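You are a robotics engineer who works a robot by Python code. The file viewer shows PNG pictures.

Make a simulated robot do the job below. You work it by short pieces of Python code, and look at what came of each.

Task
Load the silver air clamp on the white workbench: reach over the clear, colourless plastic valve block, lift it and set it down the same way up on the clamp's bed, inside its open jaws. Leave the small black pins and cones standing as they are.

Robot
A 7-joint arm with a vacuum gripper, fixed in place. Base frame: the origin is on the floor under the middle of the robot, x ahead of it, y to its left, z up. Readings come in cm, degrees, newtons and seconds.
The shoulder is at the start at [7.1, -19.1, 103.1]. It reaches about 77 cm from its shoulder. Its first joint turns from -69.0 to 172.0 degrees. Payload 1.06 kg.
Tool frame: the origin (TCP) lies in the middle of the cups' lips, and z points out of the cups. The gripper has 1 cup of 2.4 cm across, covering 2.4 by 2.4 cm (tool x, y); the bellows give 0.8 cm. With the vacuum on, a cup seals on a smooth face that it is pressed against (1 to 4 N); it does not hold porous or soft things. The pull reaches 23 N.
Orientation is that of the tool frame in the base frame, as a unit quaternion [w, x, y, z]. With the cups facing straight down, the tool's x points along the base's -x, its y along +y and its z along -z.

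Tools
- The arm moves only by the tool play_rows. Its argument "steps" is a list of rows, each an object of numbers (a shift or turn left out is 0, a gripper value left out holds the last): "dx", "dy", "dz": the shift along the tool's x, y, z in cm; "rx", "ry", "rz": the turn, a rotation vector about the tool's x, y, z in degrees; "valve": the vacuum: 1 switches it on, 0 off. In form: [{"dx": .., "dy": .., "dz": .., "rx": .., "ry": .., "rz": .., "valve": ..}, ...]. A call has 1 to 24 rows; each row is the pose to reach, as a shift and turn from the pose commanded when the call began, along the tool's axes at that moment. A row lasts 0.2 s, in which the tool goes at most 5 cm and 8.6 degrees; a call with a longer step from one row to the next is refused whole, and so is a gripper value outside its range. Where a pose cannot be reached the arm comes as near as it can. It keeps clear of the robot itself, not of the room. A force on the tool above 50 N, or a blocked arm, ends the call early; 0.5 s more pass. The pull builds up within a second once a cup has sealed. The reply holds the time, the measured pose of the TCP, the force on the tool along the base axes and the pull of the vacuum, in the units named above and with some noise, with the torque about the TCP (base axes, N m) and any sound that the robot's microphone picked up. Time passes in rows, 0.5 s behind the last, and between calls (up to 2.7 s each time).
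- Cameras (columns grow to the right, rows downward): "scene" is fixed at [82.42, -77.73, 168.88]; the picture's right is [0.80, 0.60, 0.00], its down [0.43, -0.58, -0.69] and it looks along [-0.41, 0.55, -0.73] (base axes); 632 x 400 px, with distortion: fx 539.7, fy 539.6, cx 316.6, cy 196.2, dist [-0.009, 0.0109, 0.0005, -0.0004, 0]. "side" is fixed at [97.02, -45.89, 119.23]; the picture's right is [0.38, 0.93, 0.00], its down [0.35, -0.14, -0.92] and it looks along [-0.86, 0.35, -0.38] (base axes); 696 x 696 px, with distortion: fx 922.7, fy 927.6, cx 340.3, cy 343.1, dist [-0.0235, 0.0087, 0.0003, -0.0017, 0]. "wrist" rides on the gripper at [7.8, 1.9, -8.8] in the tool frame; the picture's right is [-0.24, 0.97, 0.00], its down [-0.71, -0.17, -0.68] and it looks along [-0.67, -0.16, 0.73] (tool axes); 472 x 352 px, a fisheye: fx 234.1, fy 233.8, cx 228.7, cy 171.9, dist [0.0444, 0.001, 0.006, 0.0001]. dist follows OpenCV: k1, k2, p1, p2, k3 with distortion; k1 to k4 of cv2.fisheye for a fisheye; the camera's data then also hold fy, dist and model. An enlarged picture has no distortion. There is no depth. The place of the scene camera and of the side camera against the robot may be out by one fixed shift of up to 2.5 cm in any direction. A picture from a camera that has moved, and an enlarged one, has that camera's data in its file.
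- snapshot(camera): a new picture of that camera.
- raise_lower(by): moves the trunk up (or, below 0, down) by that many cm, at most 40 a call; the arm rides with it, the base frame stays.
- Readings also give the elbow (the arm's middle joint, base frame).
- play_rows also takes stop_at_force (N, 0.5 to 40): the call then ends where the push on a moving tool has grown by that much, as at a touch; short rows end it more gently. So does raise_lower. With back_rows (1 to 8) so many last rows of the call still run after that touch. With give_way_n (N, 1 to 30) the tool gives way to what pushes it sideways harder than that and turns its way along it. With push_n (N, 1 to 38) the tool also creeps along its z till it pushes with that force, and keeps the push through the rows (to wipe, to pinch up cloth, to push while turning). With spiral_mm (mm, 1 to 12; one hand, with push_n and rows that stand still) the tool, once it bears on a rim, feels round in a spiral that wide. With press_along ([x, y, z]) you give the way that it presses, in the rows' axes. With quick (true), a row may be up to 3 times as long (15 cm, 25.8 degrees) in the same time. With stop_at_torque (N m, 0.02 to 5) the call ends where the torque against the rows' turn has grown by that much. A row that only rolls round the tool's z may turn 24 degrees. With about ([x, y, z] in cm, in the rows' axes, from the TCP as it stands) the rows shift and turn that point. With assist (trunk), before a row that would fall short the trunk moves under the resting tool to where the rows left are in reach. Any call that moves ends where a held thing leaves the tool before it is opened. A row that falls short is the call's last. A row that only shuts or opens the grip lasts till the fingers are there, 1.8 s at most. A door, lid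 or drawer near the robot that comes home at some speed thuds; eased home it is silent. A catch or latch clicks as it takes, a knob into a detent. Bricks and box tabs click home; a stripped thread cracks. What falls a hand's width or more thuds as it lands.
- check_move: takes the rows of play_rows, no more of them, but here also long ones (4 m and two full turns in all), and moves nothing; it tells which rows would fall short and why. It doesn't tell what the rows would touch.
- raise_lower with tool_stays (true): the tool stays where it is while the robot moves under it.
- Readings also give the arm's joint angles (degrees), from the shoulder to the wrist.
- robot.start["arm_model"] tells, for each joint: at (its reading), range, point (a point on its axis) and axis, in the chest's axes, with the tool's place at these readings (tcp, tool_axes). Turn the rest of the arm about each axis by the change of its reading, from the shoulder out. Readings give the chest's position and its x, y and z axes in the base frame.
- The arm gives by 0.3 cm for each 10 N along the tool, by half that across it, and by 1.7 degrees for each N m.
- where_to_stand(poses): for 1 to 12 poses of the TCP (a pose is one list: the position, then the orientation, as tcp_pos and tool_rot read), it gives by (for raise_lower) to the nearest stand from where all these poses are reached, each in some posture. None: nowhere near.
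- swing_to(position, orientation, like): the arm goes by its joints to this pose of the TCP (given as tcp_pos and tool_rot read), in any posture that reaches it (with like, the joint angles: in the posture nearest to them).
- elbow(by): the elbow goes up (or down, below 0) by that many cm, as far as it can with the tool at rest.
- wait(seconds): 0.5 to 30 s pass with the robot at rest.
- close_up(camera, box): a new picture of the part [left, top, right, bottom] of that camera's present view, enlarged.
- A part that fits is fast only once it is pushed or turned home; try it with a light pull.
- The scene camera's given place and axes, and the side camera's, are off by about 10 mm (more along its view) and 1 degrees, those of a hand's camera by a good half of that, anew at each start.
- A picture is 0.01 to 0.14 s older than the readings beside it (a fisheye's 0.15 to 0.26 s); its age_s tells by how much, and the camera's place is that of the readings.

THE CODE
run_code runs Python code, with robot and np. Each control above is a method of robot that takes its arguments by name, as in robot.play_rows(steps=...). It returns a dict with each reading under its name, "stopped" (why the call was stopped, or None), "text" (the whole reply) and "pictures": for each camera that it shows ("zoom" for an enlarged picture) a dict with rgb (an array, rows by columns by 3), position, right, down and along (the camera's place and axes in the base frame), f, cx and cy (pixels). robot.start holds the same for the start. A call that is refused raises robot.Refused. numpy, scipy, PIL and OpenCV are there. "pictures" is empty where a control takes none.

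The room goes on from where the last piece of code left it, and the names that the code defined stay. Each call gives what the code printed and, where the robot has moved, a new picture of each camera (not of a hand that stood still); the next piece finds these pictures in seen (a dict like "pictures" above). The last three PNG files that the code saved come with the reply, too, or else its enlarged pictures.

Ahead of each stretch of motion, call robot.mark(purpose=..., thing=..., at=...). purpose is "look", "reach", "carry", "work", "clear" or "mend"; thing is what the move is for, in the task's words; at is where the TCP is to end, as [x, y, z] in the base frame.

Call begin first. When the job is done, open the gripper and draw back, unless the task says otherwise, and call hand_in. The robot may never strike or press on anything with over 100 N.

Request:
begin()

```text
The code runs in /workdir/runs/start0.
time: 0.0
tcp_pos: [27.35, -20.5, 108.61]
tool_rot: [0.002, 0.0, 1.0, 0.001]
wrist_force: [-0.6, 0.4, 0.2]
wrist_torque: [0.02, -0.01, 0.01]
pull: 0.2
joint angles: [34.0, 129.5, 28.8, 119.4, -40.9, 92.6, -139.7]
elbow: [8.61, -41.58, 123.6]
trunk travel left (down, up): [-32.6, 16.7]
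chest position: [5.41, -0.11, 104.12]
chest axes: [[0.8539, 0.0002, -0.5204], [-0.0002, 1.0, 0.0], [0.5204, 0.0001, 0.8539]]
at 0 s; pictures: scene, wrist, side
```

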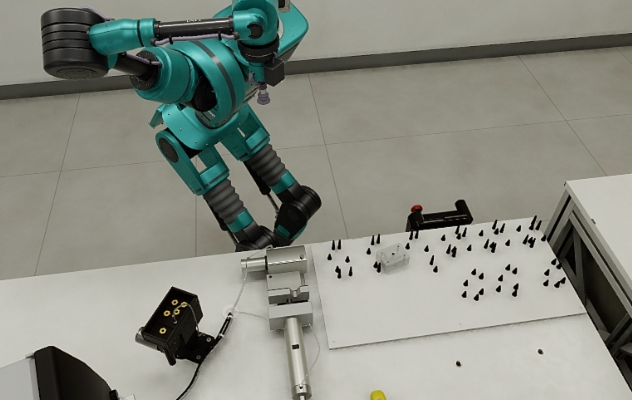

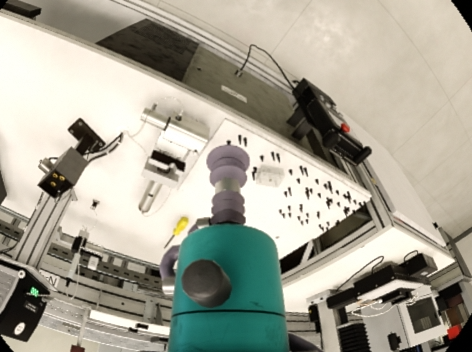

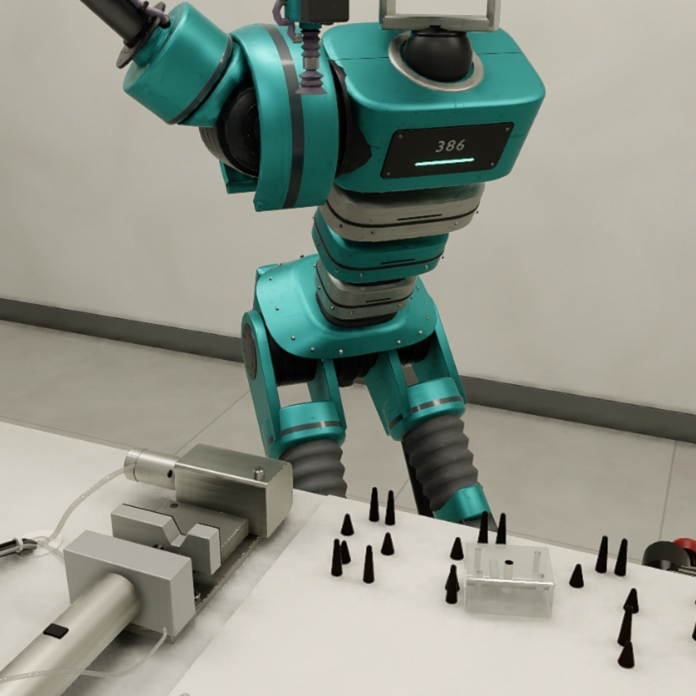

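```python
from PIL import Image
print(robot.start.keys())
for k,v in robot.start['pictures'].items():
    print(k,{a:b for a,b in v.items() if a!='rgb'})
print(robot.start['arm_model'])
Z={}
def zoom(cam,box,name):
    r=robot.close_up(camera=cam,box=box)
    p=r['pictures']['zoom']; Z[name]=p
    Image.fromarray(p['rgb']).save(name+'.png')
    print(name,p['rgb'].shape,{a:b for a,b in p.items() if a!='rgb'})
    return p
zoom('side',[440,510,580,650],'sb')
zoom('side',[50,420,310,680],'sc')
zoom('scene',[355,225,430,290],'cb')
```

```text
dict_keys(['stopped', 'text', 'time', 'tcp_pos', 'tool_rot', 'wrist_force', 'wrist_torque', 'pull', 'joint angles', 'elbow', 'trunk travel left (down, up)', 'chest position', 'chest axes', 'pictures', 'arm_model'])
scene {'position': array([ 82.42, -77.73, 168.88]), 'right': array([0.8016, 0.5979, 0.    ]), 'down': array([ 0.435 , -0.5832, -0.686 ]), 'along': array([-0.4101,  0.5499, -0.7276]), 'f': 539.7, 'cx': 316.6, 'cy': 196.2, 'fy': 539.6, 'dist': array([-0.009 ,  0.0109,  0.0005, -0.0004,  0.    ]), 'model': 'radial', 'age_s': 0.08}
wrist {'position': array([ 19.45, -18.59, 117.53]), 'right': array([0.2369, 0.9715, 0.0021]), 'down': array([ 0.707 , -0.1738,  0.6856]), 'along': array([ 0.6664, -0.1609, -0.728 ]), 'f': 234.1, 'cx': 228.7, 'cy': 171.9, 'fy': 233.8, 'dist': array([0.0444, 0.001 , 0.006 , 0.0001]), 'model': 'fisheye', 'age_s': 0.154}
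side {'position': array([ 97.02, -45.89, 119.23]), 'right': array([0.3769, 0.9263, 0.    ]), 'down': array([ 0.355 , -0.1445, -0.9236]), 'along': array([-0.8555,  0.3481, -0.3833]), 'f': 922.7, 'cx': 340.3, 'cy': 343.1, 'fy': 927.6, 'dist': array([-0.0235,  0.0087,  0.0003, -0.0017,  0.    ]), 'model': 'radial', 'age_s': 0.111}
{'at': [33.98, 129.46, 28.82, 119.4, -40.86, 92.6, -139.67], 'range': [[-66.0, 170.0], [-23.0, 147.0], [-147.0, 147.0], [2.0, 144.0], [-164.0, 164.0], [-115.0, 115.0], [-172.0, 172.0]], 'point': [[2.0, -12.44, 0.0], [2.0, -19.14, 0.0], [-1.21, -26.13, 4.77], [-7.22, -41.55, 18.19], [-1.8, -37.29, 24.53], [6.77, -20.54, 30.8], [9.64, -20.53, 26.1]], 'axis': [[0.0, -1.0, 0.0], [-0.8292, 0.0, -0.5589], [-0.3552, -0.7721, 0.527], [-0.7778, 0.5568, 0.2915], [0.6261, 0.6459, 0.4368], [-0.5523, 0.7628, -0.3363], [0.5215, 0.0014, -0.8533]], 'slides': [False, False, False, False, False, False, False], 'tcp': [16.31, -20.51, 15.18], 'tool_axes': [[-0.8533, 0.0007, -0.5215], [-0.0001, 1.0, 0.0015], [0.5215, 0.0014, -0.8533]]}
sb (696, 696, 3) {'position': array([ 97.02, -45.89, 119.23]), 'right': array([0.3769, 0.9263, 0.    ]), 'down': array([ 0.355 , -0.1445, -0.9236]), 'along': array([-0.8555,  0.3481, -0.3833]), 'f': 4549.1, 'cx': -492.6, 'cy': -817.7, 'age_s': 0.111}
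sc (696, 696, 3) {'position': array([ 97.02, -45.89, 119.23]), 'right': array([0.3769, 0.9263, 0.    ]), 'down': array([ 0.355 , -0.1445, -0.9236]), 'along': array([-0.8555,  0.3481, -0.3833]), 'f': 2462.4, 'cx': 776.5, 'cy': -203.0, 'age_s': 0.111}
cb (396, 632, 3) {'position': array([ 82.42, -77.73, 168.88]), 'right': array([0.8016, 0.5979, 0.    ]), 'down': array([ 0.435 , -0.5832, -0.686 ]), 'along': array([-0.4101,  0.5499, -0.7276]), 'f': 3284.5, 'cx': -146.2, 'cy': -175.3, 'age_s': 0.08}
at 0 s; pictures: sb.png, sc.png, cb.png
```

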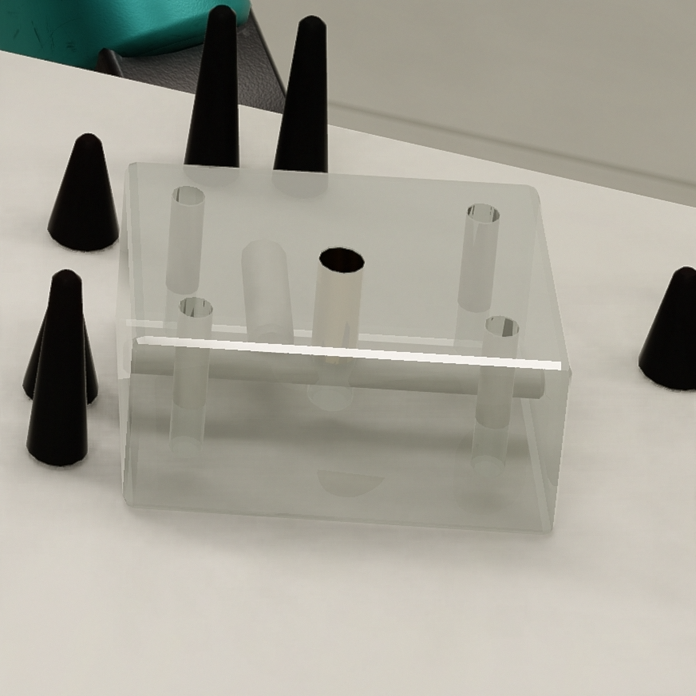

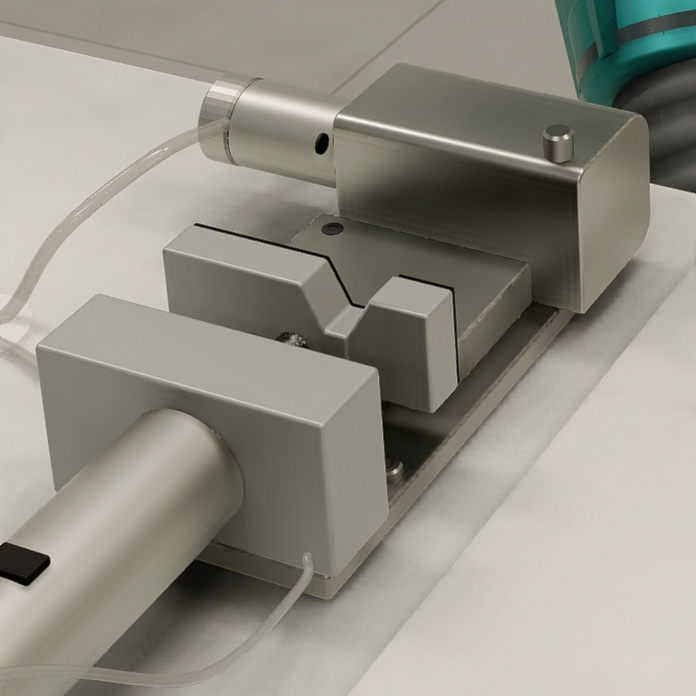

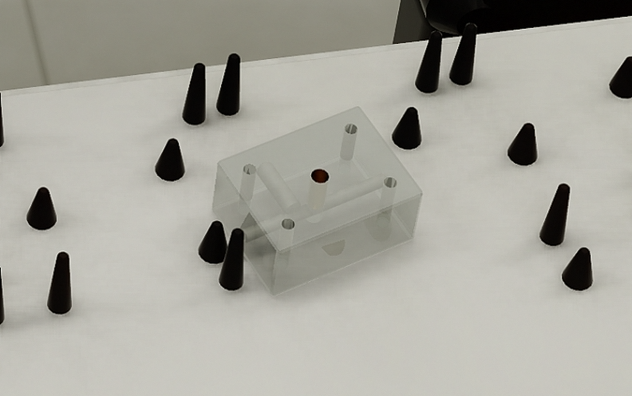

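```python
zoom('scene',[230,235,340,335],'cc')
zoom('wrist',[135,95,225,195],'wc')
zoom('wrist',[235,145,305,205],'wb')
```

```text
cc (396, 632, 3) {'position': array([ 82.42, -77.73, 168.88]), 'right': array([0.8016, 0.5979, 0.    ]), 'down': array([ 0.435 , -0.5832, -0.686 ]), 'along': array([-0.4101,  0.5499, -0.7276]), 'f': 2136.8, 'cx': 440.9, 'cy': -153.9, 'age_s': 0.08}
wc (472, 472, 3) {'position': array([ 19.45, -18.59, 117.53]), 'right': array([0.2369, 0.9715, 0.0021]), 'down': array([ 0.707 , -0.1738,  0.6856]), 'along': array([ 0.6664, -0.1609, -0.728 ]), 'f': 1024.4, 'cx': 466.4, 'cy': 365.2, 'age_s': 0.154}
wb (472, 472, 3) {'position': array([ 19.45, -18.59, 117.53]), 'right': array([0.2369, 0.9715, 0.0021]), 'down': array([ 0.707 , -0.1738,  0.6856]), 'along': array([ 0.6664, -0.1609, -0.728 ]), 'f': 1517.4, 'cx': -41.3, 'cy': 214.9, 'age_s': 0.154}
at 0 s; pictures: cc.png, wc.png, wb.png
```

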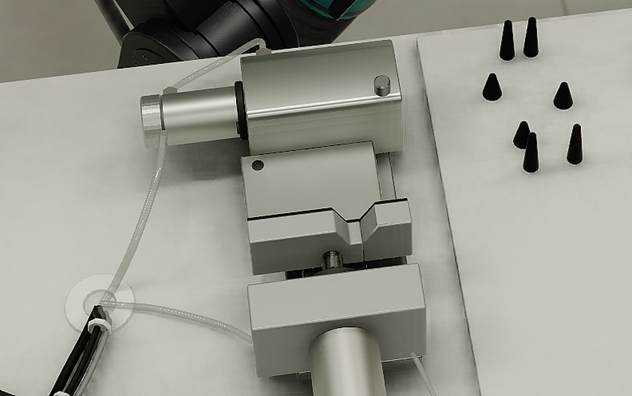

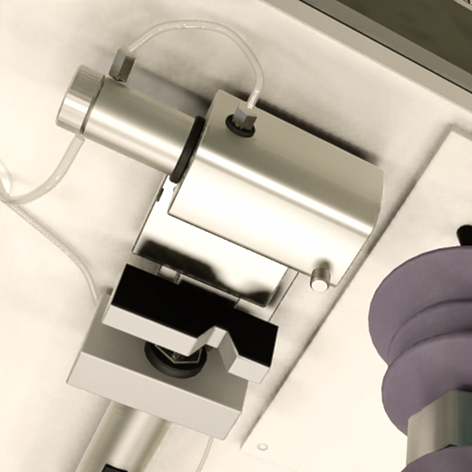

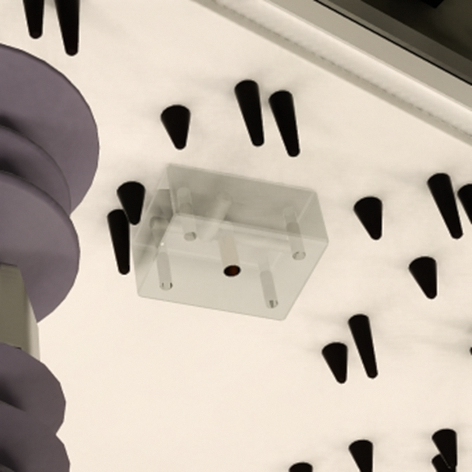

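```python
zoom('side',[255,0,375,120],'st')
zoom('scene',[225,55,305,121],'ct')
zoom('side',[150,440,300,590],'sc2')
```

```text
st (696, 696, 3) {'position': array([ 97.02, -45.89, 119.23]), 'right': array([0.3769, 0.9263, 0.    ]), 'down': array([ 0.355 , -0.1445, -0.9236]), 'along': array([-0.8555,  0.3481, -0.3833]), 'f': 5335.0, 'cx': 493.4, 'cy': 1980.6, 'age_s': 0.111}
ct (396, 632, 3) {'position': array([ 82.42, -77.73, 168.88]), 'right': array([0.8016, 0.5979, 0.    ]), 'down': array([ 0.435 , -0.5832, -0.686 ]), 'along': array([-0.4101,  0.5499, -0.7276]), 'f': 3230.8, 'cx': 624.8, 'cy': 846.2, 'age_s': 0.08}
sc2 (696, 696, 3) {'position': array([ 97.02, -45.89, 119.23]), 'right': array([0.3769, 0.9263, 0.    ]), 'down': array([ 0.355 , -0.1445, -0.9236]), 'along': array([-0.8555,  0.3481, -0.3833]), 'f': 4276.9, 'cx': 882.5, 'cy': -445.6, 'age_s': 0.111}
at 0 s; pictures: st.png, ct.png, sc2.png
```

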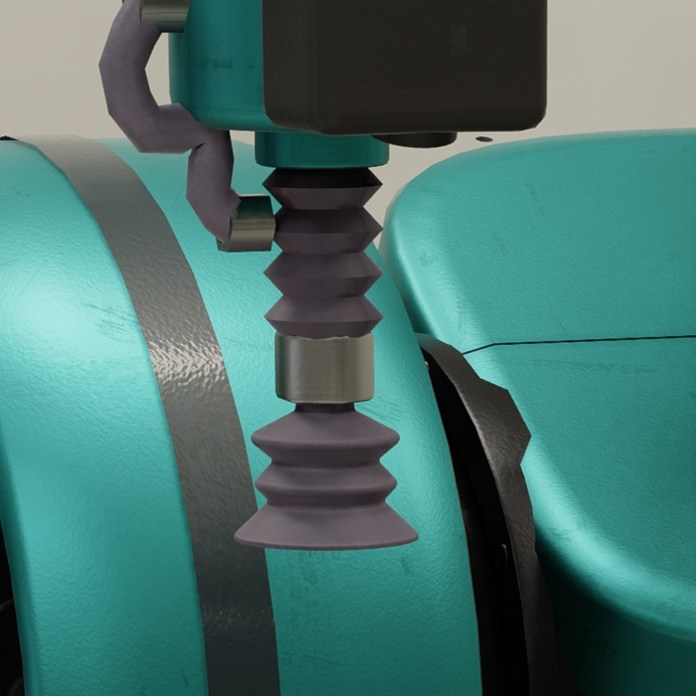

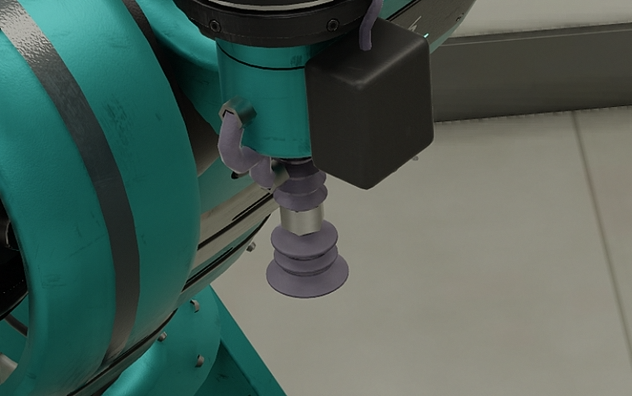

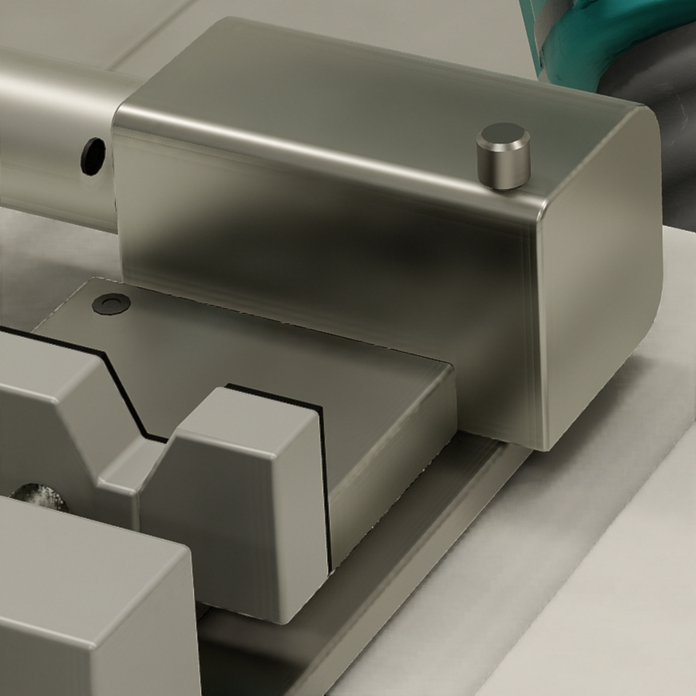

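```python
from scipy.optimize import least_squares
from scipy.spatial.transform import Rotation as Rot
CAM={'sb':'side','sc':'side','sc2':'side','st':'side','cb':'scene','cc':'scene','ct':'scene','wc':'wrist','wb':'wrist'}
obs={
'hc':{'sb':(342,260),'cb':(320,176),'wb':(232,270)},
'h1':{'sb':(188,195),'cb':(248,169),'wb':(190,236)},
'h2':{'sb':(483,213),'cb':(351,129),'wb':(299,255)},
'h3':{'sb':(196,307),'cb':(288,224),'wb':(166,286)},
'h4':{'sb':(502,326),'cb':(390,182),'wb':(272,303)},
'p1':{'sb':(222,17),'cb':(199,68),'wb':(257,139)},
'p2':{'sb':(313,27),'cb':(234,58),'wb':(294,150)},
'p3':{'sb':(88,144),'cb':(172,143),'wb':(181,143)},
'p4':{'sb':(65,280),'cb':(237,233),'wb':(124,268)},
'p5':{'sb':(686,278),'cb':(412,112),'wb':(375,233)},
'knob':{'sc2':(503,133),'cc':(382,80),'wc':(319,285)},
'screw':{'sc2':(111,303),'cc':(258,165)},
'jLf':{'sc':(195,223),'cc':(247,218),'wc':(110,303)},
'jLb':{'sc':(164,249),'cc':(249,241),'wc':(102,321)},
'jRf':{'sc':(455,289),'cc':(407,198),'wc':(270,366)},
'jRb':{'sc':(428,315),'cc':(411,222),'wc':(262,382)},
'bedR':{'sc2':(455,364),'cc':(373,142)},
'bedL':{'sc2':(93,278),'cc':(241,157)},
'eL':{'sc':(37,347),'cc':(252,328),'wc':(67,381)},
'eR':{'sc':(325,423),'cc':(426,306),'wc':(224,439)},
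'tcp':{'st':(326.5,538),'ct':(307.5,272)},
}
known={'tcp':np.array(robot.start['tcp_pos'])}
def cam_RT(p,d=None):
    R=np.array([p['right'],p['down'],p['along']]).T
    u,s,vt=np.linalg.svd(R);R=u@vt
    t=np.array(p['position'],float)
    if d is not None:
        t=t+R@d[:3]; R=R@Rot.from_rotvec(np.radians(d[3:])).as_matrix()
    return R,t
def proj(p,X,d=None):
    R,t=cam_RT(p,d); c=(np.asarray(X)-t)@R
    return np.stack([p['f']*c[...,0]/c[...,2]+p['cx'],p['f']*c[...,1]/c[...,2]+p['cy']],-1)
def ray(p,uv,d=None):
    R,t=cam_RT(p,d); v=R@np.array([(uv[0]-p['cx'])/p['f'],(uv[1]-p['cy'])/p['f'],1]); return t,v/np.linalg.norm(v)
def tri(o,D=None):
    A=np.zeros((3,3));b=np.zeros(3)
    for k,uv in o.items():
        t,v=ray(Z[k],uv,None if D is None else D[CAM[k]]); M=np.eye(3)-np.outer(v,v);A+=M;b+=M@t
    return np.linalg.solve(A,b)
def onz(k,uv,z):
    t,v=ray(Z[k],uv,D[CAM[k]]); return t+v*(z-t[2])/v[2]
def BA(verbose=True):
    names=[n for n in obs if n not in known]
    x0=np.concatenate([np.zeros(21)]+[tri(obs[n]) for n in names])
    def unpack(x):
        D={'side':x[0:6],'scene':x[6:12],'wrist':x[12:18]}
        P={n:x[21+3*i:24+3*i] for i,n in enumerate(names)};P.update(known)
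        return D,P
    Rs=cam_RT(Z['sb'])[0];Rc=cam_RT(Z['cb'])[0]
    def res(x):
        D,P=unpack(x);r=[]
        for n,o in obs.items():
            for k,uv in o.items():
                r+=list((proj(Z[k],P[n],D[CAM[k]])-uv)/(1.5 if n not in known else 4))
        sh=x[18:21]
        r+=list((Rs@D['side'][:3]-sh)/0.8)+list((Rc@D['scene'][:3]-sh)/0.8)+list(sh/1.2)
        r+=list(D['side'][3:]/0.7)+list(D['scene'][3:]/0.7)+list(D['wrist'][:3]/0.4)+list(D['wrist'][3:]/0.4)
        r+=extra(P,D)
        return np.array(r)
    s=least_squares(res,x0,loss='soft_l1',f_scale=2)
    D,P=unpack(s.x)
    cov=np.linalg.inv(s.jac.T@s.jac);sd=np.sqrt(np.diag(cov))
    if verbose:
        for k in D: print(k,D[k].round(2))
        for n in obs:
            i=names.index(n) if n in names else None
            print(n,P[n].round(2),'' if i is None else sd[21+3*i:24+3*i].round(2),{k:tuple((proj(Z[k],P[n],D[CAM[k]])-uv).round(1).tolist()) for k,uv in obs[n].items()})
    return D,P
def extra(P,D):
    r=[]
    for g in (['hc','h1','h2','h3','h4'],['jLf','jLb','jRf','jRb'],['bedR','bedL','screw'],['eL','eR'],['p1','p2','p4'],['p3','p5']):
        z=np.array([P[n][2] for n in g]); r+=list((z-z.mean())/0.05)
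    return r
D,P=BA()
zoom('wrist',[190,130,266,206],'wt')
```

```text
side [-0.08  1.05  0.78  0.18 -0.32 -0.05]
scene [-0.05  1.07  1.3  -0.08 -0.22  0.  ]
wrist [ 0.    0.24 -1.   -0.27 -0.06  0.16]
hc [ 55.95 -18.18  83.39] [0.41 0.23 0.35] {'sb': (0.1, -0.1), 'cb': (-0.1, 0.2), 'wb': (-0.0, 0.1)}
h1 [ 54.   -19.3   83.41] [0.39 0.21 0.35] {'sb': (-0.3, -0.2), 'cb': (1.2, 0.3), 'wb': (0.1, -0.6)}
h2 [ 55.76 -15.97  83.4 ] [0.4  0.23 0.35] {'sb': (0.1, -0.1), 'cb': (-0.1, 0.2), 'wb': (-0.1, -0.0)}
h3 [ 56.13 -20.4   83.41] [0.41 0.22 0.35] {'sb': (-0.0, -0.0), 'cb': (0.2, 0.2), 'wb': (0.1, -0.3)}
h4 [ 57.86 -17.06  83.39] [0.43 0.24 0.35] {'sb': (0.1, -0.3), 'cb': (0.2, 0.5), 'wb': (-0.1, -0.1)}
p1 [ 50.46 -16.74  83.37] [0.35 0.21 0.34] {'sb': (-0.3, 0.0), 'cb': (-0.1, 0.0), 'wb': (0.7, 0.3)}
p2 [ 51.15 -15.71  83.38] [0.36 0.22 0.34] {'sb': (0.1, -0.0), 'cb': (-0.1, 0.1), 'wb': (-0.0, -0.0)}
p3 [ 51.02 -19.08  82.24] [0.36 0.21 0.36] {'sb': (0.3, 0.0), 'cb': (0.1, -0.3), 'wb': (-0.9, -0.3)}
p4 [ 55.   -21.63  83.38] [0.39 0.22 0.35] {'sb': (0.1, 0.2), 'cb': (-0.4, -0.3), 'wb': (-0.1, 0.2)}
p5 [ 56.6  -13.32  82.24] [0.42 0.25 0.36] {'sb': (0.0, 0.2), 'cb': (-1.0, -0.2), 'wb': (0.6, 0.8)}
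knob [ 43.16 -30.51  85.91] [0.29 0.21 0.31] {'sc2': (0.1, -0.1), 'cc': (-0.3, 0.4), 'wc': (0.2, 0.1)}
screw [ 39.69 -35.88  82.2 ] [0.29 0.25 0.36] {'sc2': (0.1, 0.4), 'cc': (-0.6, -0.4)}
jLf [ 42.61 -39.77  84.98] [0.3  0.29 0.33] {'sc': (-0.2, 0.0), 'cc': (0.1, 0.3), 'wc': (0.6, -0.5)}
jLb [ 43.48 -40.65  84.96] [0.31 0.3  0.33] {'sc': (0.4, -0.2), 'cc': (0.1, 0.6), 'wc': (-0.5, -0.1)}
jRf [ 47.78 -34.54  84.95] [0.34 0.25 0.33] {'sc': (-0.7, -0.4), 'cc': (0.6, 0.2), 'wc': (1.0, -0.2)}
jRb [ 48.64 -35.39  84.95] [0.34 0.26 0.33] {'sc': (0.3, 0.6), 'cc': (0.2, -1.5), 'wc': (-1.6, 0.4)}
bedR [ 43.28 -31.44  82.18] [0.3  0.22 0.36] {'sc2': (-0.3, 0.3), 'cc': (0.5, -1.4)}
bedL [ 38.79 -35.98  82.16] [0.29 0.25 0.36] {'sc2': (-0.2, -0.3), 'cc': (0.8, 0.1)}
eL [ 46.46 -43.98  84.93] [0.34 0.34 0.34] {'sc': (0.7, -0.6), 'cc': (-0.2, 1.3), 'wc': (-0.6, 0.5)}
eR [ 51.81 -38.51  84.96] [0.38 0.3  0.34] {'sc': (-0.1, 0.7), 'cc': (-0.6, -0.8), 'wc': (0.4, 0.0)}
tcp [ 27.35 -20.5  108.61]  {'st': (0.2, -0.4), 'ct': (-0.8, -0.7)}
wt (472, 472, 3) {'position': array([ 19.45, -18.59, 117.53]), 'right': array([0.2369, 0.9715, 0.0021]), 'down': array([ 0.707 , -0.1738,  0.6856]), 'along': array([ 0.6664, -0.1609, -0.728 ]), 'f': 1427.3, 'cx': 240.3, 'cy': 260.4, 'age_s': 0.154}
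at 0 s; pictures: wt.png
```

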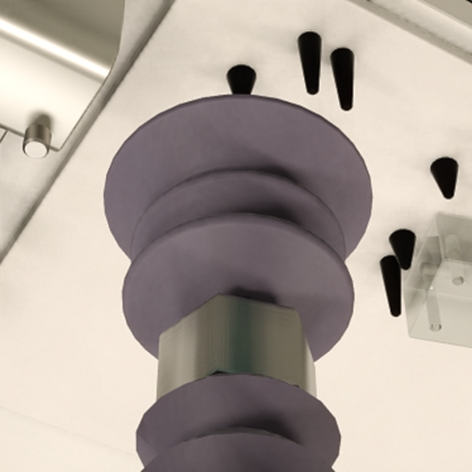

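```python
import cv2
im=Z['wt']['rgb'].astype(float)
g=im.mean(2)
from scipy.ndimage import map_coordinates
rim=[]
for a in np.radians(np.arange(-15,196,10)):
    rr=np.arange(85,160,0.25); xs=238+rr*np.cos(a); ys=200-rr*np.sin(a)
    v=map_coordinates(g,[ys,xs],order=1); i=np.argmax(v>165)
    if abs(np.degrees(a)-90)>12: rim.append((xs[i],ys[i]))
print(np.round(rim))
CAM['wt']='wrist'
tcp0=np.array(robot.start['tcp_pos'])
def extra(P,D):
    r=[]
    for gq in (['hc','h1','h2','h3','h4'],['jLf','jLb','jRf','jRb'],['bedR','bedL','screw'],['eL','eR'],['p1','p2','p4'],['p3','p5']):
        z=np.array([P[n][2] for n in gq]); r+=list((z-z.mean())/0.05)
    R,t=cam_RT(Z['st'],D['side']); rad=92.0*((tcp0-t)@R)[2]/Z['st']['f']
    for uv in rim:
        t,v=ray(Z['wt'],uv,D['wrist']); X=t+v*(tcp0[2]+0.05-t[2])/v[2]
        r.append((np.linalg.norm(X[:2]-tcp0[:2])-rad)/0.15)
    return r
D,P=BA()
print(np.round(extra(P,D)[-len(rim):],2))
zt=P['hc'][2]
for k,pts in {'sb':[(129,161),(539,184),(572,369),(131,341)],'cb':[(217,162),(358,105),(423,192),(277,254)],'wb':[(175,213),(329,239),(285,321),(138,295)]}.items():
    C=np.array([onz(k,u,zt) for u in pts]); print(k,C.round(2),[round(np.linalg.norm(C[i]-C[(i+1)%4]),2) for i in range(4)],C.mean(0))
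print('bottom',tri({'sb':(553,531),'cb':(413,238)},D),tri({'sb':(125,506),'cb':(274,295)},D))
def ang(a,b): d=b-a; return np.degrees(np.arctan2(d[1],d[0]))
print(ang(P['h1'],P['h2']),ang(P['h3'],P['h4']),ang(P['h1'],P['h3']),ang(P['jLf'],P['jRf']),ang(P['bedL'],P['bedR']),ang(P['eL'],P['eR']))
```

```text
[[364. 234.]
 [371. 212.]
 [371. 188.]
 [366. 166.]
 [355. 145.]
 [340. 129.]
 [322. 116.]
 [304. 106.]
 [285. 100.]
 [266.  96.]
 [210.  96.]
 [191. 100.]
 [172. 106.]
 [154. 116.]
 [136. 129.]
 [121. 145.]
 [109. 166.]
 [104. 188.]
 [104. 212.]
 [112. 234.]]
side [-0.07  1.    0.76  0.14 -0.32 -0.07]
scene [-0.05  1.05  1.29 -0.09 -0.21 -0.03]
wrist [ 0.04  0.3  -1.01 -0.24 -0.08  0.14]
hc [ 55.97 -18.17  83.41] [0.38 0.2  0.34] {'sb': (0.1, -0.1), 'cb': (-0.1, 0.2), 'wb': (-0.0, 0.1)}
h1 [ 54.02 -19.29  83.43] [0.36 0.18 0.34] {'sb': (-0.3, -0.2), 'cb': (1.2, 0.3), 'wb': (0.1, -0.6)}
h2 [ 55.78 -15.96  83.42] [0.38 0.2  0.34] {'sb': (0.1, -0.1), 'cb': (-0.1, 0.2), 'wb': (-0.0, -0.0)}
h3 [ 56.16 -20.39  83.43] [0.39 0.19 0.34] {'sb': (-0.0, -0.0), 'cb': (0.2, 0.2), 'wb': (0.1, -0.3)}
h4 [ 57.88 -17.05  83.41] [0.41 0.21 0.34] {'sb': (0.0, -0.3), 'cb': (0.1, 0.5), 'wb': (-0.0, -0.0)}
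p1 [ 50.48 -16.74  83.39] [0.32 0.18 0.33] {'sb': (-0.2, 0.0), 'cb': (-0.0, 0.0), 'wb': (0.6, 0.3)}
p2 [ 51.18 -15.7   83.4 ] [0.33 0.19 0.33] {'sb': (0.1, -0.0), 'cb': (-0.1, 0.1), 'wb': (-0.1, -0.1)}
p3 [ 51.05 -19.07  82.26] [0.33 0.18 0.35] {'sb': (0.3, 0.0), 'cb': (0.1, -0.3), 'wb': (-0.9, -0.3)}
p4 [ 55.03 -21.62  83.4 ] [0.37 0.19 0.34] {'sb': (0.1, 0.2), 'cb': (-0.5, -0.3), 'wb': (-0.1, 0.2)}
p5 [ 56.62 -13.31  82.26] [0.39 0.22 0.35] {'sb': (0.0, 0.3), 'cb': (-1.0, -0.2), 'wb': (0.7, 0.8)}
knob [ 43.2  -30.51  85.92] [0.25 0.18 0.3 ] {'sc2': (0.1, -0.1), 'cc': (-0.3, 0.4), 'wc': (0.0, 0.0)}
screw [ 39.73 -35.88  82.21] [0.25 0.24 0.35] {'sc2': (0.1, 0.4), 'cc': (-0.6, -0.4)}
jLf [ 42.65 -39.77  84.99] [0.26 0.28 0.32] {'sc': (-0.3, -0.0), 'cc': (0.1, 0.3), 'wc': (0.6, -0.5)}
jLb [ 43.52 -40.65  84.98] [0.27 0.29 0.32] {'sc': (0.3, -0.2), 'cc': (0.1, 0.6), 'wc': (-0.4, -0.1)}
jRf [ 47.81 -34.53  84.97] [0.3  0.24 0.32] {'sc': (-0.7, -0.4), 'cc': (0.6, 0.2), 'wc': (1.0, -0.2)}
jRb [ 48.68 -35.39  84.97] [0.31 0.25 0.32] {'sc': (0.3, 0.6), 'cc': (0.2, -1.5), 'wc': (-1.6, 0.4)}
bedR [ 43.31 -31.44  82.19] [0.27 0.2  0.35] {'sc2': (-0.3, 0.3), 'cc': (0.5, -1.4)}
bedL [ 38.83 -35.98  82.17] [0.25 0.24 0.35] {'sc2': (-0.2, -0.4), 'cc': (0.8, 0.1)}
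eL [ 46.5  -43.98  84.95] [0.31 0.33 0.33] {'sc': (0.7, -0.6), 'cc': (-0.3, 1.3), 'wc': (-0.5, 0.5)}
eR [ 51.84 -38.5   84.98] [0.35 0.28 0.33] {'sc': (-0.1, 0.7), 'cc': (-0.6, -0.8), 'wc': (0.4, 0.0)}
tcp [ 27.35 -20.5  108.61]  {'st': (-0.0, -0.2), 'ct': (-1.0, -0.8)}
[-0.04 -0.1  -0.11 -0.09 -0.05 -0.01  0.01  0.02  0.01  0.04  0.04  0.03
  0.02  0.03  0.01 -0.02 -0.05 -0.08 -0.05 -0.03]
sb [[ 53.06 -19.62  83.41]
 [ 55.5  -14.93  83.41]
 [ 58.94 -16.74  83.41]
 [ 56.44 -21.47  83.41]] [np.float64(5.29), np.float64(3.89), np.float64(5.35), np.float64(3.85)] [ 55.98518111 -18.18884262  83.4136795 ]
cb [[ 53.04 -19.65  83.41]
 [ 55.45 -14.96  83.41]
 [ 58.91 -16.75  83.41]
 [ 56.48 -21.57  83.41]] [np.float64(5.27), np.float64(3.89), np.float64(5.39), np.float64(3.93)] [ 55.97096794 -18.23474974  83.4136795 ]
wb [[ 52.93 -19.62  83.41]
 [ 55.29 -14.95  83.41]
 [ 58.89 -16.71  83.41]
 [ 56.4  -21.38  83.41]] [np.float64(5.24), np.float64(4.01), np.float64(5.29), np.float64(3.89)] [ 55.87812727 -18.16533528  83.4136795 ]
bottom [ 58.88563422 -16.73184153  80.92583656] [ 56.49915903 -21.40346346  80.97290055]
62.16409799616393 62.71431350980335 -27.254156842127763 45.40356655701504 45.34386576362551 45.68224629337182
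at 0 s; pictures: none, as the robot has not moved
```

```python
th=np.radians(45.45); U=np.array([np.cos(th),np.sin(th),0]); N=np.array([np.sin(th),-np.cos(th),0])
def un(X): return np.round([X@U,X@N,X[2]],2)
for n in ['bedL','bedR','jLf','jRf','screw','knob']: print(n,un(P[n]))
print('fix bottom R',un(tri({'sc2':(548,451),'cc':(403,151)},D)))
print('fix top R',un(tri({'sc2':(541,212),'cc':(403,101),'wc':(336,287)},D)))
print('fix top L',un(tri({'sc2':(113,116),'cc':(246,117),'wc':(168,213)},D)))
zb=P['bedR'][2]
print('bed front',un(onz('wc',(132,253),zb)),un(onz('wc',(268,306),zb)),un(onz('wc',(289,269),zb)),un(onz('sc2',(329,490),zb)))
def Rq(q): return Rot.from_quat([q[1],q[2],q[3],q[0]])
Rdown=Rot.from_quat([0,1,0,0])
def Ryaw(a): return Rot.from_euler('z',a,degrees=True)*Rdown
def rows_for(p0,R0,pts,Rs,valve=None):
    out=[]
    for p,R in zip(pts,Rs):
        d=R0.inv().apply(np.array(p)-p0); rv=np.degrees((R0.inv()*R).as_rotvec())
        row=dict(dx=float(d[0]),dy=float(d[1]),dz=float(d[2]),rx=float(rv[0]),ry=float(rv[1]),rz=float(rv[2]))
        if valve is not None: row['valve']=valve
        out.append(row)
    return out
def bez(C,s):
    C=[np.array(c,float) for c in C]
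    while len(C)>1: C=[(1-s)*a+s*b for a,b in zip(C[:-1],C[1:])]
    return C[0]
def path(C,n):
    S=np.linspace(0,1,400);X=np.array([bez(C,s) for s in S]);L=np.r_[0,np.cumsum(np.linalg.norm(np.diff(X,axis=0),axis=1))]
    t=np.arange(1,n+1)/n; e=t*t*(3-2*t)
    return np.array([np.interp(e*L[-1],L,X[:,i]) for i in range(3)]).T,e
R0=Rq(robot.start['tool_rot'])
hov=np.array([55.97,-18.19,86.5])
pts,e=path([tcp0,[42,-19.3,103],[55.97,-18.19,95],hov],14)
for yaw in (0,17,45,76):
    rows=rows_for(tcp0,R0,pts,[Ryaw(yaw*s) for s in e])
    more=rows_for(tcp0,R0,[[55.97,-18.19,83],[55.97,-18.19,90],[43,-35.6,90],[43,-35.6,84.4]],[Ryaw(yaw),Ryaw(yaw),Ryaw(yaw-17),Ryaw(yaw-17)])
    print(yaw,robot.check_move(steps=rows+more)['text'])
```

```text
bedL [ 1.6  52.91 82.17]
bedR [ 7.98 52.92 82.19]
jLf [ 1.58 58.29 84.99]
jRf [ 8.93 58.3  84.97]
screw [ 2.3  53.48 82.21]
knob [ 8.56 52.19 85.92]
fix bottom R [ 9.43 52.83 80.94]
fix top R [ 9.46 52.73 84.98]
fix top L [ 2.06 52.65 85.  ]
bed front [ 1.64 57.68 82.19] [ 8.02 57.47 82.19] [ 7.97 54.98 82.19] [ 7.84 56.5  82.19]
0 every row is in reach
17 every row is in reach
45 would fall short: row 9, 10, 11, 12, 13, 14, 15, 16, 17, 18 (row 9: joint 7 at its end (1 is at the shoulder); short by 0.8 cm and 1.0 degrees; another posture of the arm reaches the last pose; with assist the robot looks for a place from which the rows are in reach)
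76 would fall short: row 8, 9, 10, 11, 12, 13, 14, 15, 16, 17, 18 (row 8: joint 6, 7 at its end (1 is at the shoulder); short by 3.5 cm and 7.0 degrees; another posture of the arm reaches the last pose; with assist the robot looks for a place from which the rows are in reach)
at 0 s; pictures: scene, wrist, side
```

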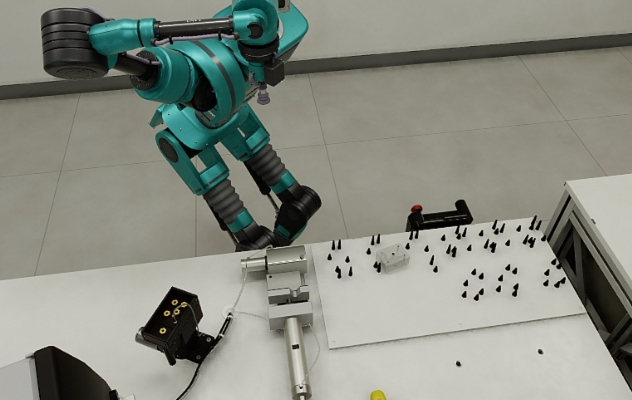

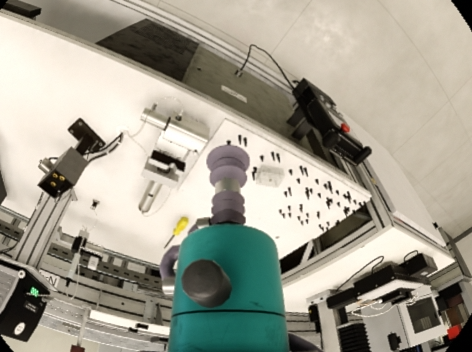

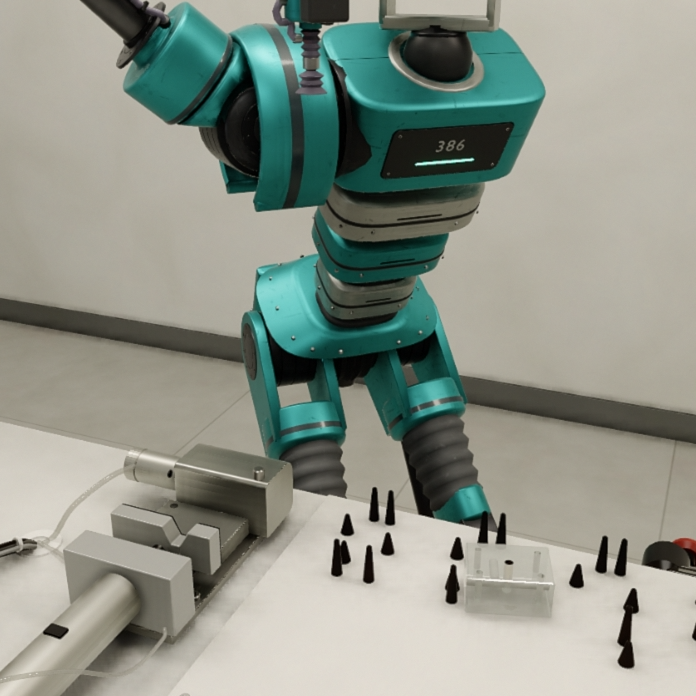

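```python
robot.mark(purpose='reach',thing='clear plastic valve block',at=[55.97,-18.19,83.4])
rows=rows_for(tcp0,R0,pts,[Ryaw(0)]*len(pts),valve=0)
r=robot.play_rows(steps=rows)
print(r['text']); cmd=hov.copy(); Rc=Ryaw(0); r1=r
zoom('side',[430,470,590,630],'sb2')
zoom('scene',[345,215,445,278],'cb2')
zoom('wrist',[160,120,300,260],'wb2')
```

```text
time: 3.2
tcp_pos: [55.74, -18.12, 86.44]
tool_rot: [-0.001, 0.0, 1.0, 0.001]
wrist_force: [0.3, 0.8, -0.3]
wrist_torque: [0.0, -0.01, 0.02]
pull: 0.1
joint angles: [-41.1, 146.8, 59.3, 66.7, -67.7, 77.5, -152.9]
elbow: [32.74, -33.48, 109.61]
joints allow a turn about the tool's z of: [320.0, -20.0]
trunk travel left (down, up): [-32.6, 16.7]
chest position: [5.4, -0.11, 104.13]
chest axes: [[0.854, 0.0, -0.5203], [0.0, 1.0, 0.0], [0.5203, 0.0, 0.854]]
sb2 (696, 696, 3) {'position': array([ 97.02, -45.89, 119.23]), 'right': array([0.3769, 0.9263, 0.    ]), 'down': array([ 0.355 , -0.1445, -0.9236]), 'along': array([-0.8555,  0.3481, -0.3833]), 'f': 3983.4, 'cx': -387.9, 'cy': -543.7, 'age_s': 0.107}
cb2 (396, 632, 3) {'position': array([ 82.42, -77.73, 168.88]), 'right': array([0.8016, 0.5979, 0.    ]), 'down': array([ 0.435 , -0.5832, -0.686 ]), 'along': array([-0.4101,  0.5499, -0.7276]), 'f': 3388.5, 'cx': -176.5, 'cy': -118.1, 'age_s': 0.077}
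wb2 (472, 472, 3) {'position': array([ 48.06, -16.26,  95.39]), 'right': array([0.2357, 0.9719, 0.0013]), 'down': array([ 0.7099, -0.1731,  0.6827]), 'along': array([ 0.6637, -0.16  , -0.7307]), 'f': 736.1, 'cx': 231.1, 'cy': 172.1, 'age_s': 0.184}
at 3 s; pictures: scene, wrist, side, sb2.png, cb2.png, wb2.png
```

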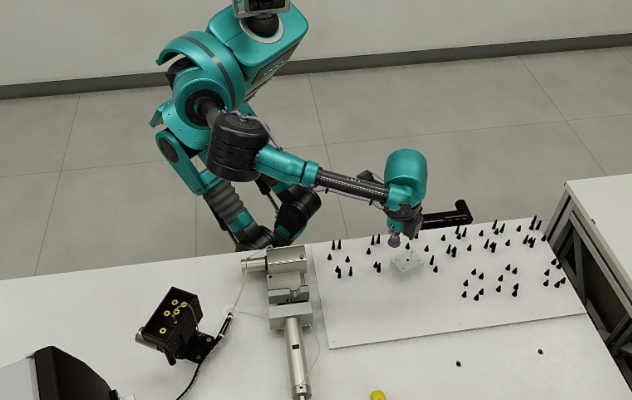

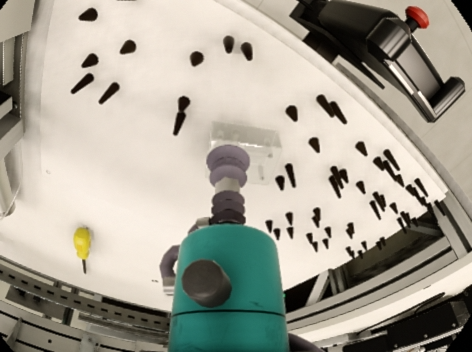

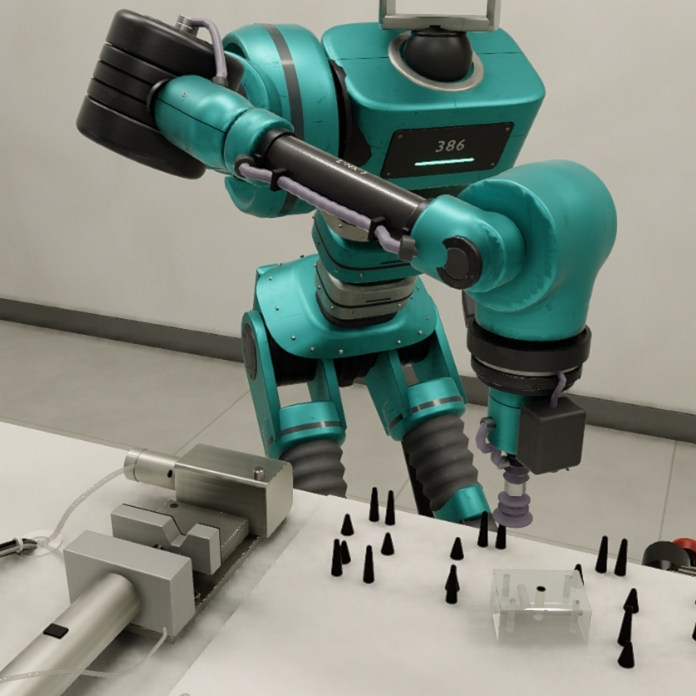

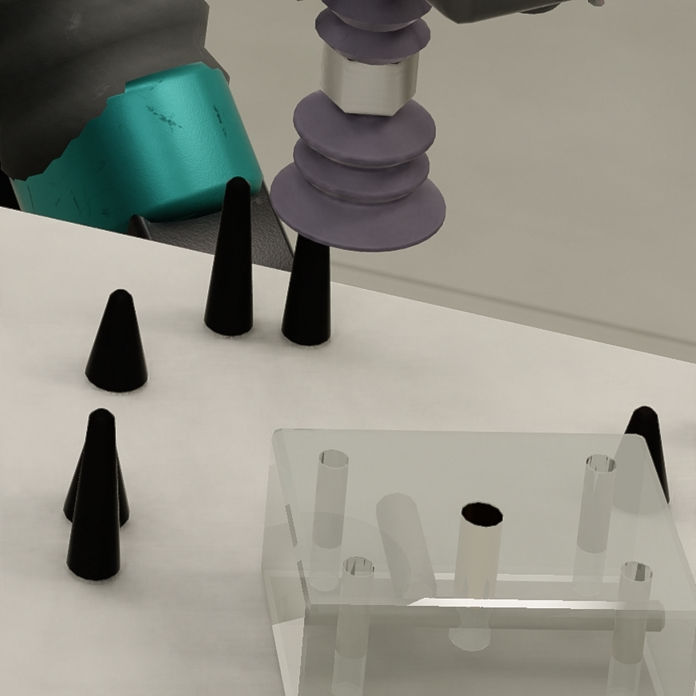

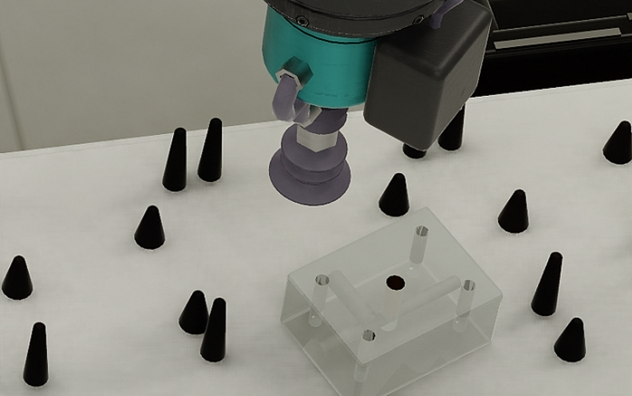

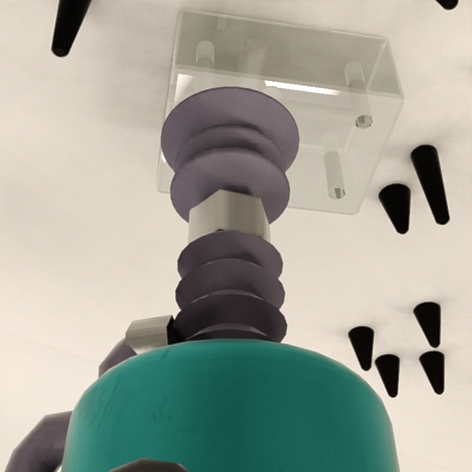

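```python
zoom('side',[470,535,610,675],'sb3')
zoom('scene',[365,235,445,290],'cb3')
zoom('side',[50,420,310,680],'sc3')
CAM.update(sb2='side',sb3='side',sc3='side',cb2='scene',cb3='scene',wb2='wrist')
obs.update({
'gc':{'sb2':(482,514),'cb2':(396,283)},
'g1':{'sb2':(333,458),'cb2':(322,280)},
'g2':{'sb2':(601,463),'cb2':(422,231),'wb2':(364,121)},
'g3':{'sb2':(358,566),'cb2':(369,336)},
'g4':{'sb2':(637,571),'cb2':(469,285),'wb2':(337,193)},
'tcp2':{'sb2':(358,203),'cb2':(310,174)},
})
obs['p4']['wb2']=(60,49)
known['tcp2']=np.array(r1['tcp_pos'])
print(proj(Z['sb2'],known['tcp2'],D['side']),proj(Z['cb2'],known['tcp2'],D['scene']),tri(obs['tcp2'],D))
s=robot.snapshot(camera='wrist');print(s['text'])
for n in ['gc','g1','g2','g3','g4']: print(n,tri(obs[n],D))
```

```text
sb3 (696, 696, 3) {'position': array([ 97.02, -45.89, 119.23]), 'right': array([0.3769, 0.9263, 0.    ]), 'down': array([ 0.355 , -0.1445, -0.9236]), 'along': array([-0.8555,  0.3481, -0.3833]), 'f': 4538.4, 'cx': -639.7, 'cy': -938.7, 'age_s': 0.107}
cb3 (396, 632, 3) {'position': array([ 82.42, -77.73, 168.88]), 'right': array([0.8016, 0.5979, 0.    ]), 'down': array([ 0.435 , -0.5832, -0.686 ]), 'along': array([-0.4101,  0.5499, -0.7276]), 'f': 3879.9, 'cx': -319.9, 'cy': -279.3, 'age_s': 0.077}
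sc3 (696, 696, 3) {'position': array([ 97.02, -45.89, 119.23]), 'right': array([0.3769, 0.9263, 0.    ]), 'down': array([ 0.355 , -0.1445, -0.9236]), 'along': array([-0.8555,  0.3481, -0.3833]), 'f': 2462.4, 'cx': 776.5, 'cy': -203.0, 'age_s': 0.107}
[352.22173529 212.74229227] [308.90128807 179.0049402 ] [ 55.70341646 -18.01452112  86.55267231]
taken
gc [ 58.9779344  -17.77656128  83.42748744]
g1 [ 57.10979635 -19.02555237  83.42363425]
g2 [ 58.62904981 -15.63299226  83.45459764]
g3 [ 59.3328725  -19.98725339  83.445898  ]
g4 [ 60.79981328 -16.55395361  83.42934126]
at 3 s; pictures: sb3.png, cb3.png, sc3.png
```

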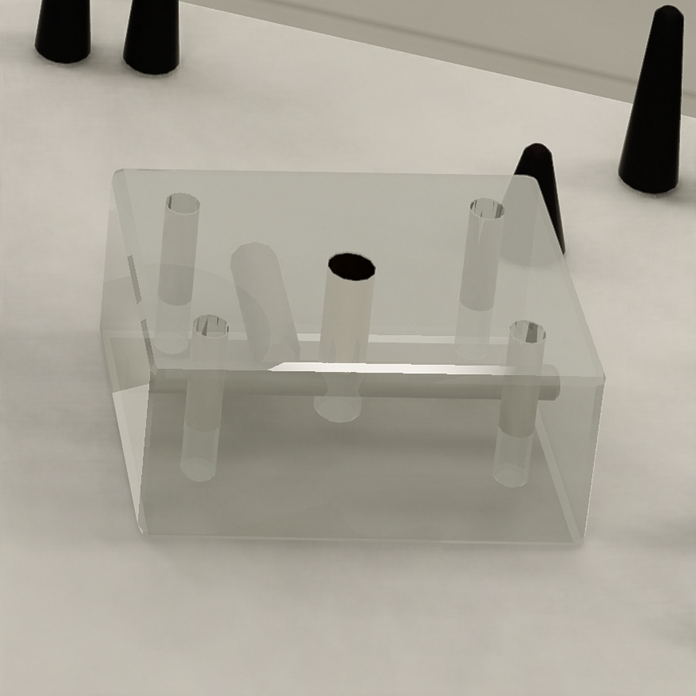

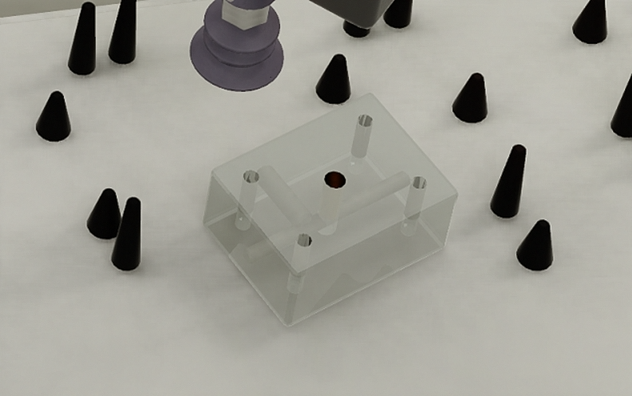

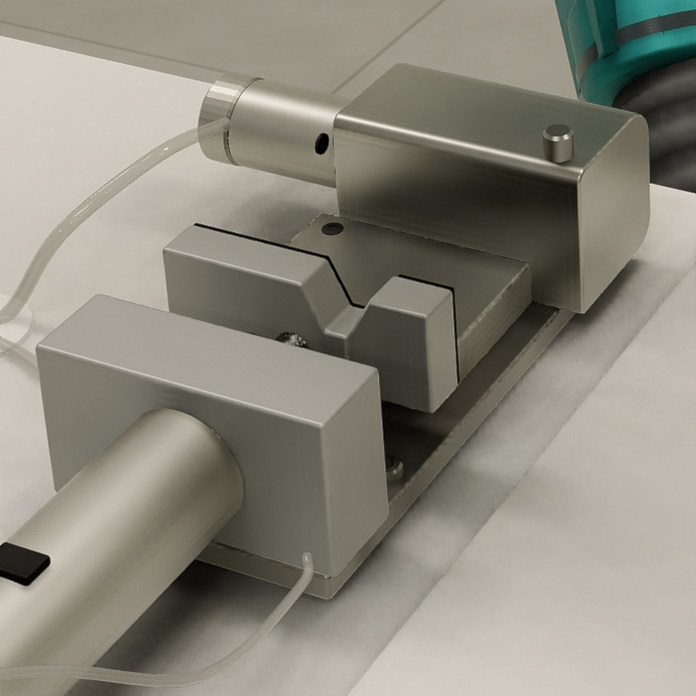

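```python
obs['gc'].update(sb3=(352,267),cb3=(335,180))
obs['g1'].update(sb3=(182,203),cb3=(251,177))
obs['g2'].update(sb3=(487,208),cb3=(365,121))
obs['g3'].update(sb3=(211,325),cb3=(304,240))
obs['g4'].update(sb3=(527,331),cb3=(419,183))
D,P=BA()
print(ang(P['g1'],P['g2']),ang(P['g3'],P['g4']),ang(P['g1'],P['g3']),ang(P['g2'],P['g4']))
g=P['gc'].copy()
p0=np.array(r1['tcp_pos']);R0=Rq(r1['tool_rot'])
print(robot.check_move(steps=rows_for(p0,R0,[g+[0,0,1],g-[0,0,0.8],g+[0,0,6],[43,-35.6,90],[43,-35.6,84.2]],[Ryaw(0)]*3+[Ryaw(-21)]*2))['text'])
```

```text
side [-0.37  0.82  0.32 -0.07 -0.11  0.08]
scene [-0.45  1.06  0.7  -0.14 -0.01  0.12]
wrist [ 0.06  0.32 -1.27 -0.21 -0.26  0.21]
hc [ 56.09 -18.28  83.3 ] [0.06 0.05 0.06] {'sb': (0.0, -0.1), 'cb': (0.1, 0.0), 'wb': (-0.2, 0.0)}
h1 [ 54.13 -19.4   83.31] [0.06 0.05 0.06] {'sb': (-0.3, -0.2), 'cb': (1.3, 0.2), 'wb': (-0.1, -0.7)}
h2 [ 55.91 -16.05  83.3 ] [0.06 0.05 0.06] {'sb': (0.1, -0.1), 'cb': (0.1, 0.1), 'wb': (-0.3, -0.1)}
h3 [ 56.27 -20.52  83.32] [0.06 0.05 0.06] {'sb': (-0.1, 0.1), 'cb': (0.3, 0.0), 'wb': (-0.1, -0.5)}
h4 [ 58.02 -17.15  83.29] [0.06 0.05 0.06] {'sb': (0.0, -0.3), 'cb': (0.3, 0.3), 'wb': (-0.2, -0.1)}
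p1 [ 50.58 -16.81  83.26] [0.06 0.06 0.06] {'sb': (-0.2, -0.1), 'cb': (0.1, 0.0), 'wb': (0.4, 0.3)}
p2 [ 51.28 -15.77  83.27] [0.06 0.06 0.06] {'sb': (0.1, -0.2), 'cb': (0.1, 0.1), 'wb': (-0.3, -0.0)}
p3 [ 51.13 -19.16  82.13] [0.06 0.06 0.06] {'sb': (0.3, 0.0), 'cb': (0.2, -0.2), 'wb': (-1.0, -0.4)}
p4 [ 55.14 -21.75  83.3 ] [0.05 0.05 0.05] {'sb': (0.8, 0.5), 'cb': (0.1, -0.4), 'wb': (-0.1, 0.6), 'wb2': (-1.5, -1.0)}
p5 [ 56.76 -13.38  82.12] [0.06 0.06 0.06] {'sb': (0.0, 0.2), 'cb': (-0.8, -0.2), 'wb': (0.5, 0.7)}
knob [ 43.19 -30.66  85.84] [0.08 0.06 0.07] {'sc2': (-0.0, -0.1), 'cc': (-0.3, 0.4), 'wc': (0.4, 0.0)}
screw [ 39.69 -36.06  82.1 ] [0.13 0.09 0.11] {'sc2': (0.2, 0.3), 'cc': (-0.8, -0.1)}
jLf [ 42.6  -39.99  84.93] [0.1  0.08 0.1 ] {'sc': (-0.5, -0.1), 'cc': (-0.2, 0.4), 'wc': (1.2, -0.5)}
jLb [ 43.47 -40.88  84.91] [0.1  0.08 0.1 ] {'sc': (0.2, -0.3), 'cc': (-0.1, 0.7), 'wc': (0.1, -0.1)}
jRf [ 47.82 -34.73  84.9 ] [0.09 0.07 0.09] {'sc': (-0.8, -0.5), 'cc': (0.5, 0.2), 'wc': (1.2, -0.1)}
jRb [ 48.68 -35.59  84.9 ] [0.09 0.07 0.09] {'sc': (0.2, 0.6), 'cc': (0.2, -1.6), 'wc': (-1.4, 0.4)}
bedR [ 43.31 -31.6   82.08] [0.12 0.08 0.1 ] {'sc2': (-0.3, 0.3), 'cc': (0.4, -1.2)}
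bedL [ 38.79 -36.15  82.06] [0.13 0.09 0.11] {'sc2': (-0.2, -0.4), 'cc': (0.7, 0.4)}
eL [ 46.46 -44.24  84.9 ] [0.11 0.08 0.11] {'sc': (0.6, -0.6), 'cc': (-0.5, 1.3), 'wc': (-0.1, 0.5)}
eR [ 51.86 -38.74  84.93] [0.1  0.08 0.11] {'sc': (-0.1, 0.7), 'cc': (-0.7, -0.9), 'wc': (0.5, 0.1)}
tcp [ 27.35 -20.5  108.61]  {'st': (0.3, 1.0), 'ct': (1.2, 0.4)}
gc [ 59.1  -17.88  83.29] [0.07 0.06 0.07] {'sb2': (0.3, 0.3), 'cb2': (-0.4, 0.1), 'sb3': (-0.2, -0.3), 'cb3': (0.2, 0.1)}
g1 [ 57.23 -19.15  83.3 ] [0.07 0.06 0.07] {'sb2': (0.2, 0.2), 'cb2': (0.0, 0.3), 'sb3': (-0.1, -0.2), 'cb3': (-0.1, -0.2)}
g2 [ 58.75 -15.66  83.28] [0.05 0.05 0.06] {'sb2': (-0.1, -0.1), 'cb2': (-0.3, 0.3), 'wb2': (0.6, 0.3), 'sb3': (-0.1, 0.2), 'cb3': (0.0, -0.2)}
g3 [ 59.44 -20.1   83.32] [0.07 0.06 0.07] {'sb2': (0.4, -0.3), 'cb2': (-0.4, -0.3), 'sb3': (-0.4, 0.3), 'cb3': (0.3, 0.3)}
g4 [ 60.94 -16.62  83.28] [0.05 0.05 0.06] {'sb2': (-0.5, -0.1), 'cb2': (-0.4, 0.4), 'wb2': (0.4, 0.4), 'sb3': (0.4, 0.2), 'cb3': (-0.2, -0.3)}
tcp2 [ 55.74 -18.12  86.44]  {'sb2': (-3.5, -1.2), 'cb2': (-2.0, -1.1)}
66.52566627342262 66.72496783223765 -23.430660110580376 -23.53812091017275
would fall short: row 1, 2, 3 (row 1: joint 2 at its end (1 is at the shoulder); short by 2.0 cm and 0.0 degrees; another posture of the arm reaches the last pose; with assist the robot looks for a place from which the rows are in reach)
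at 3 s; pictures: scene, wrist, side
```

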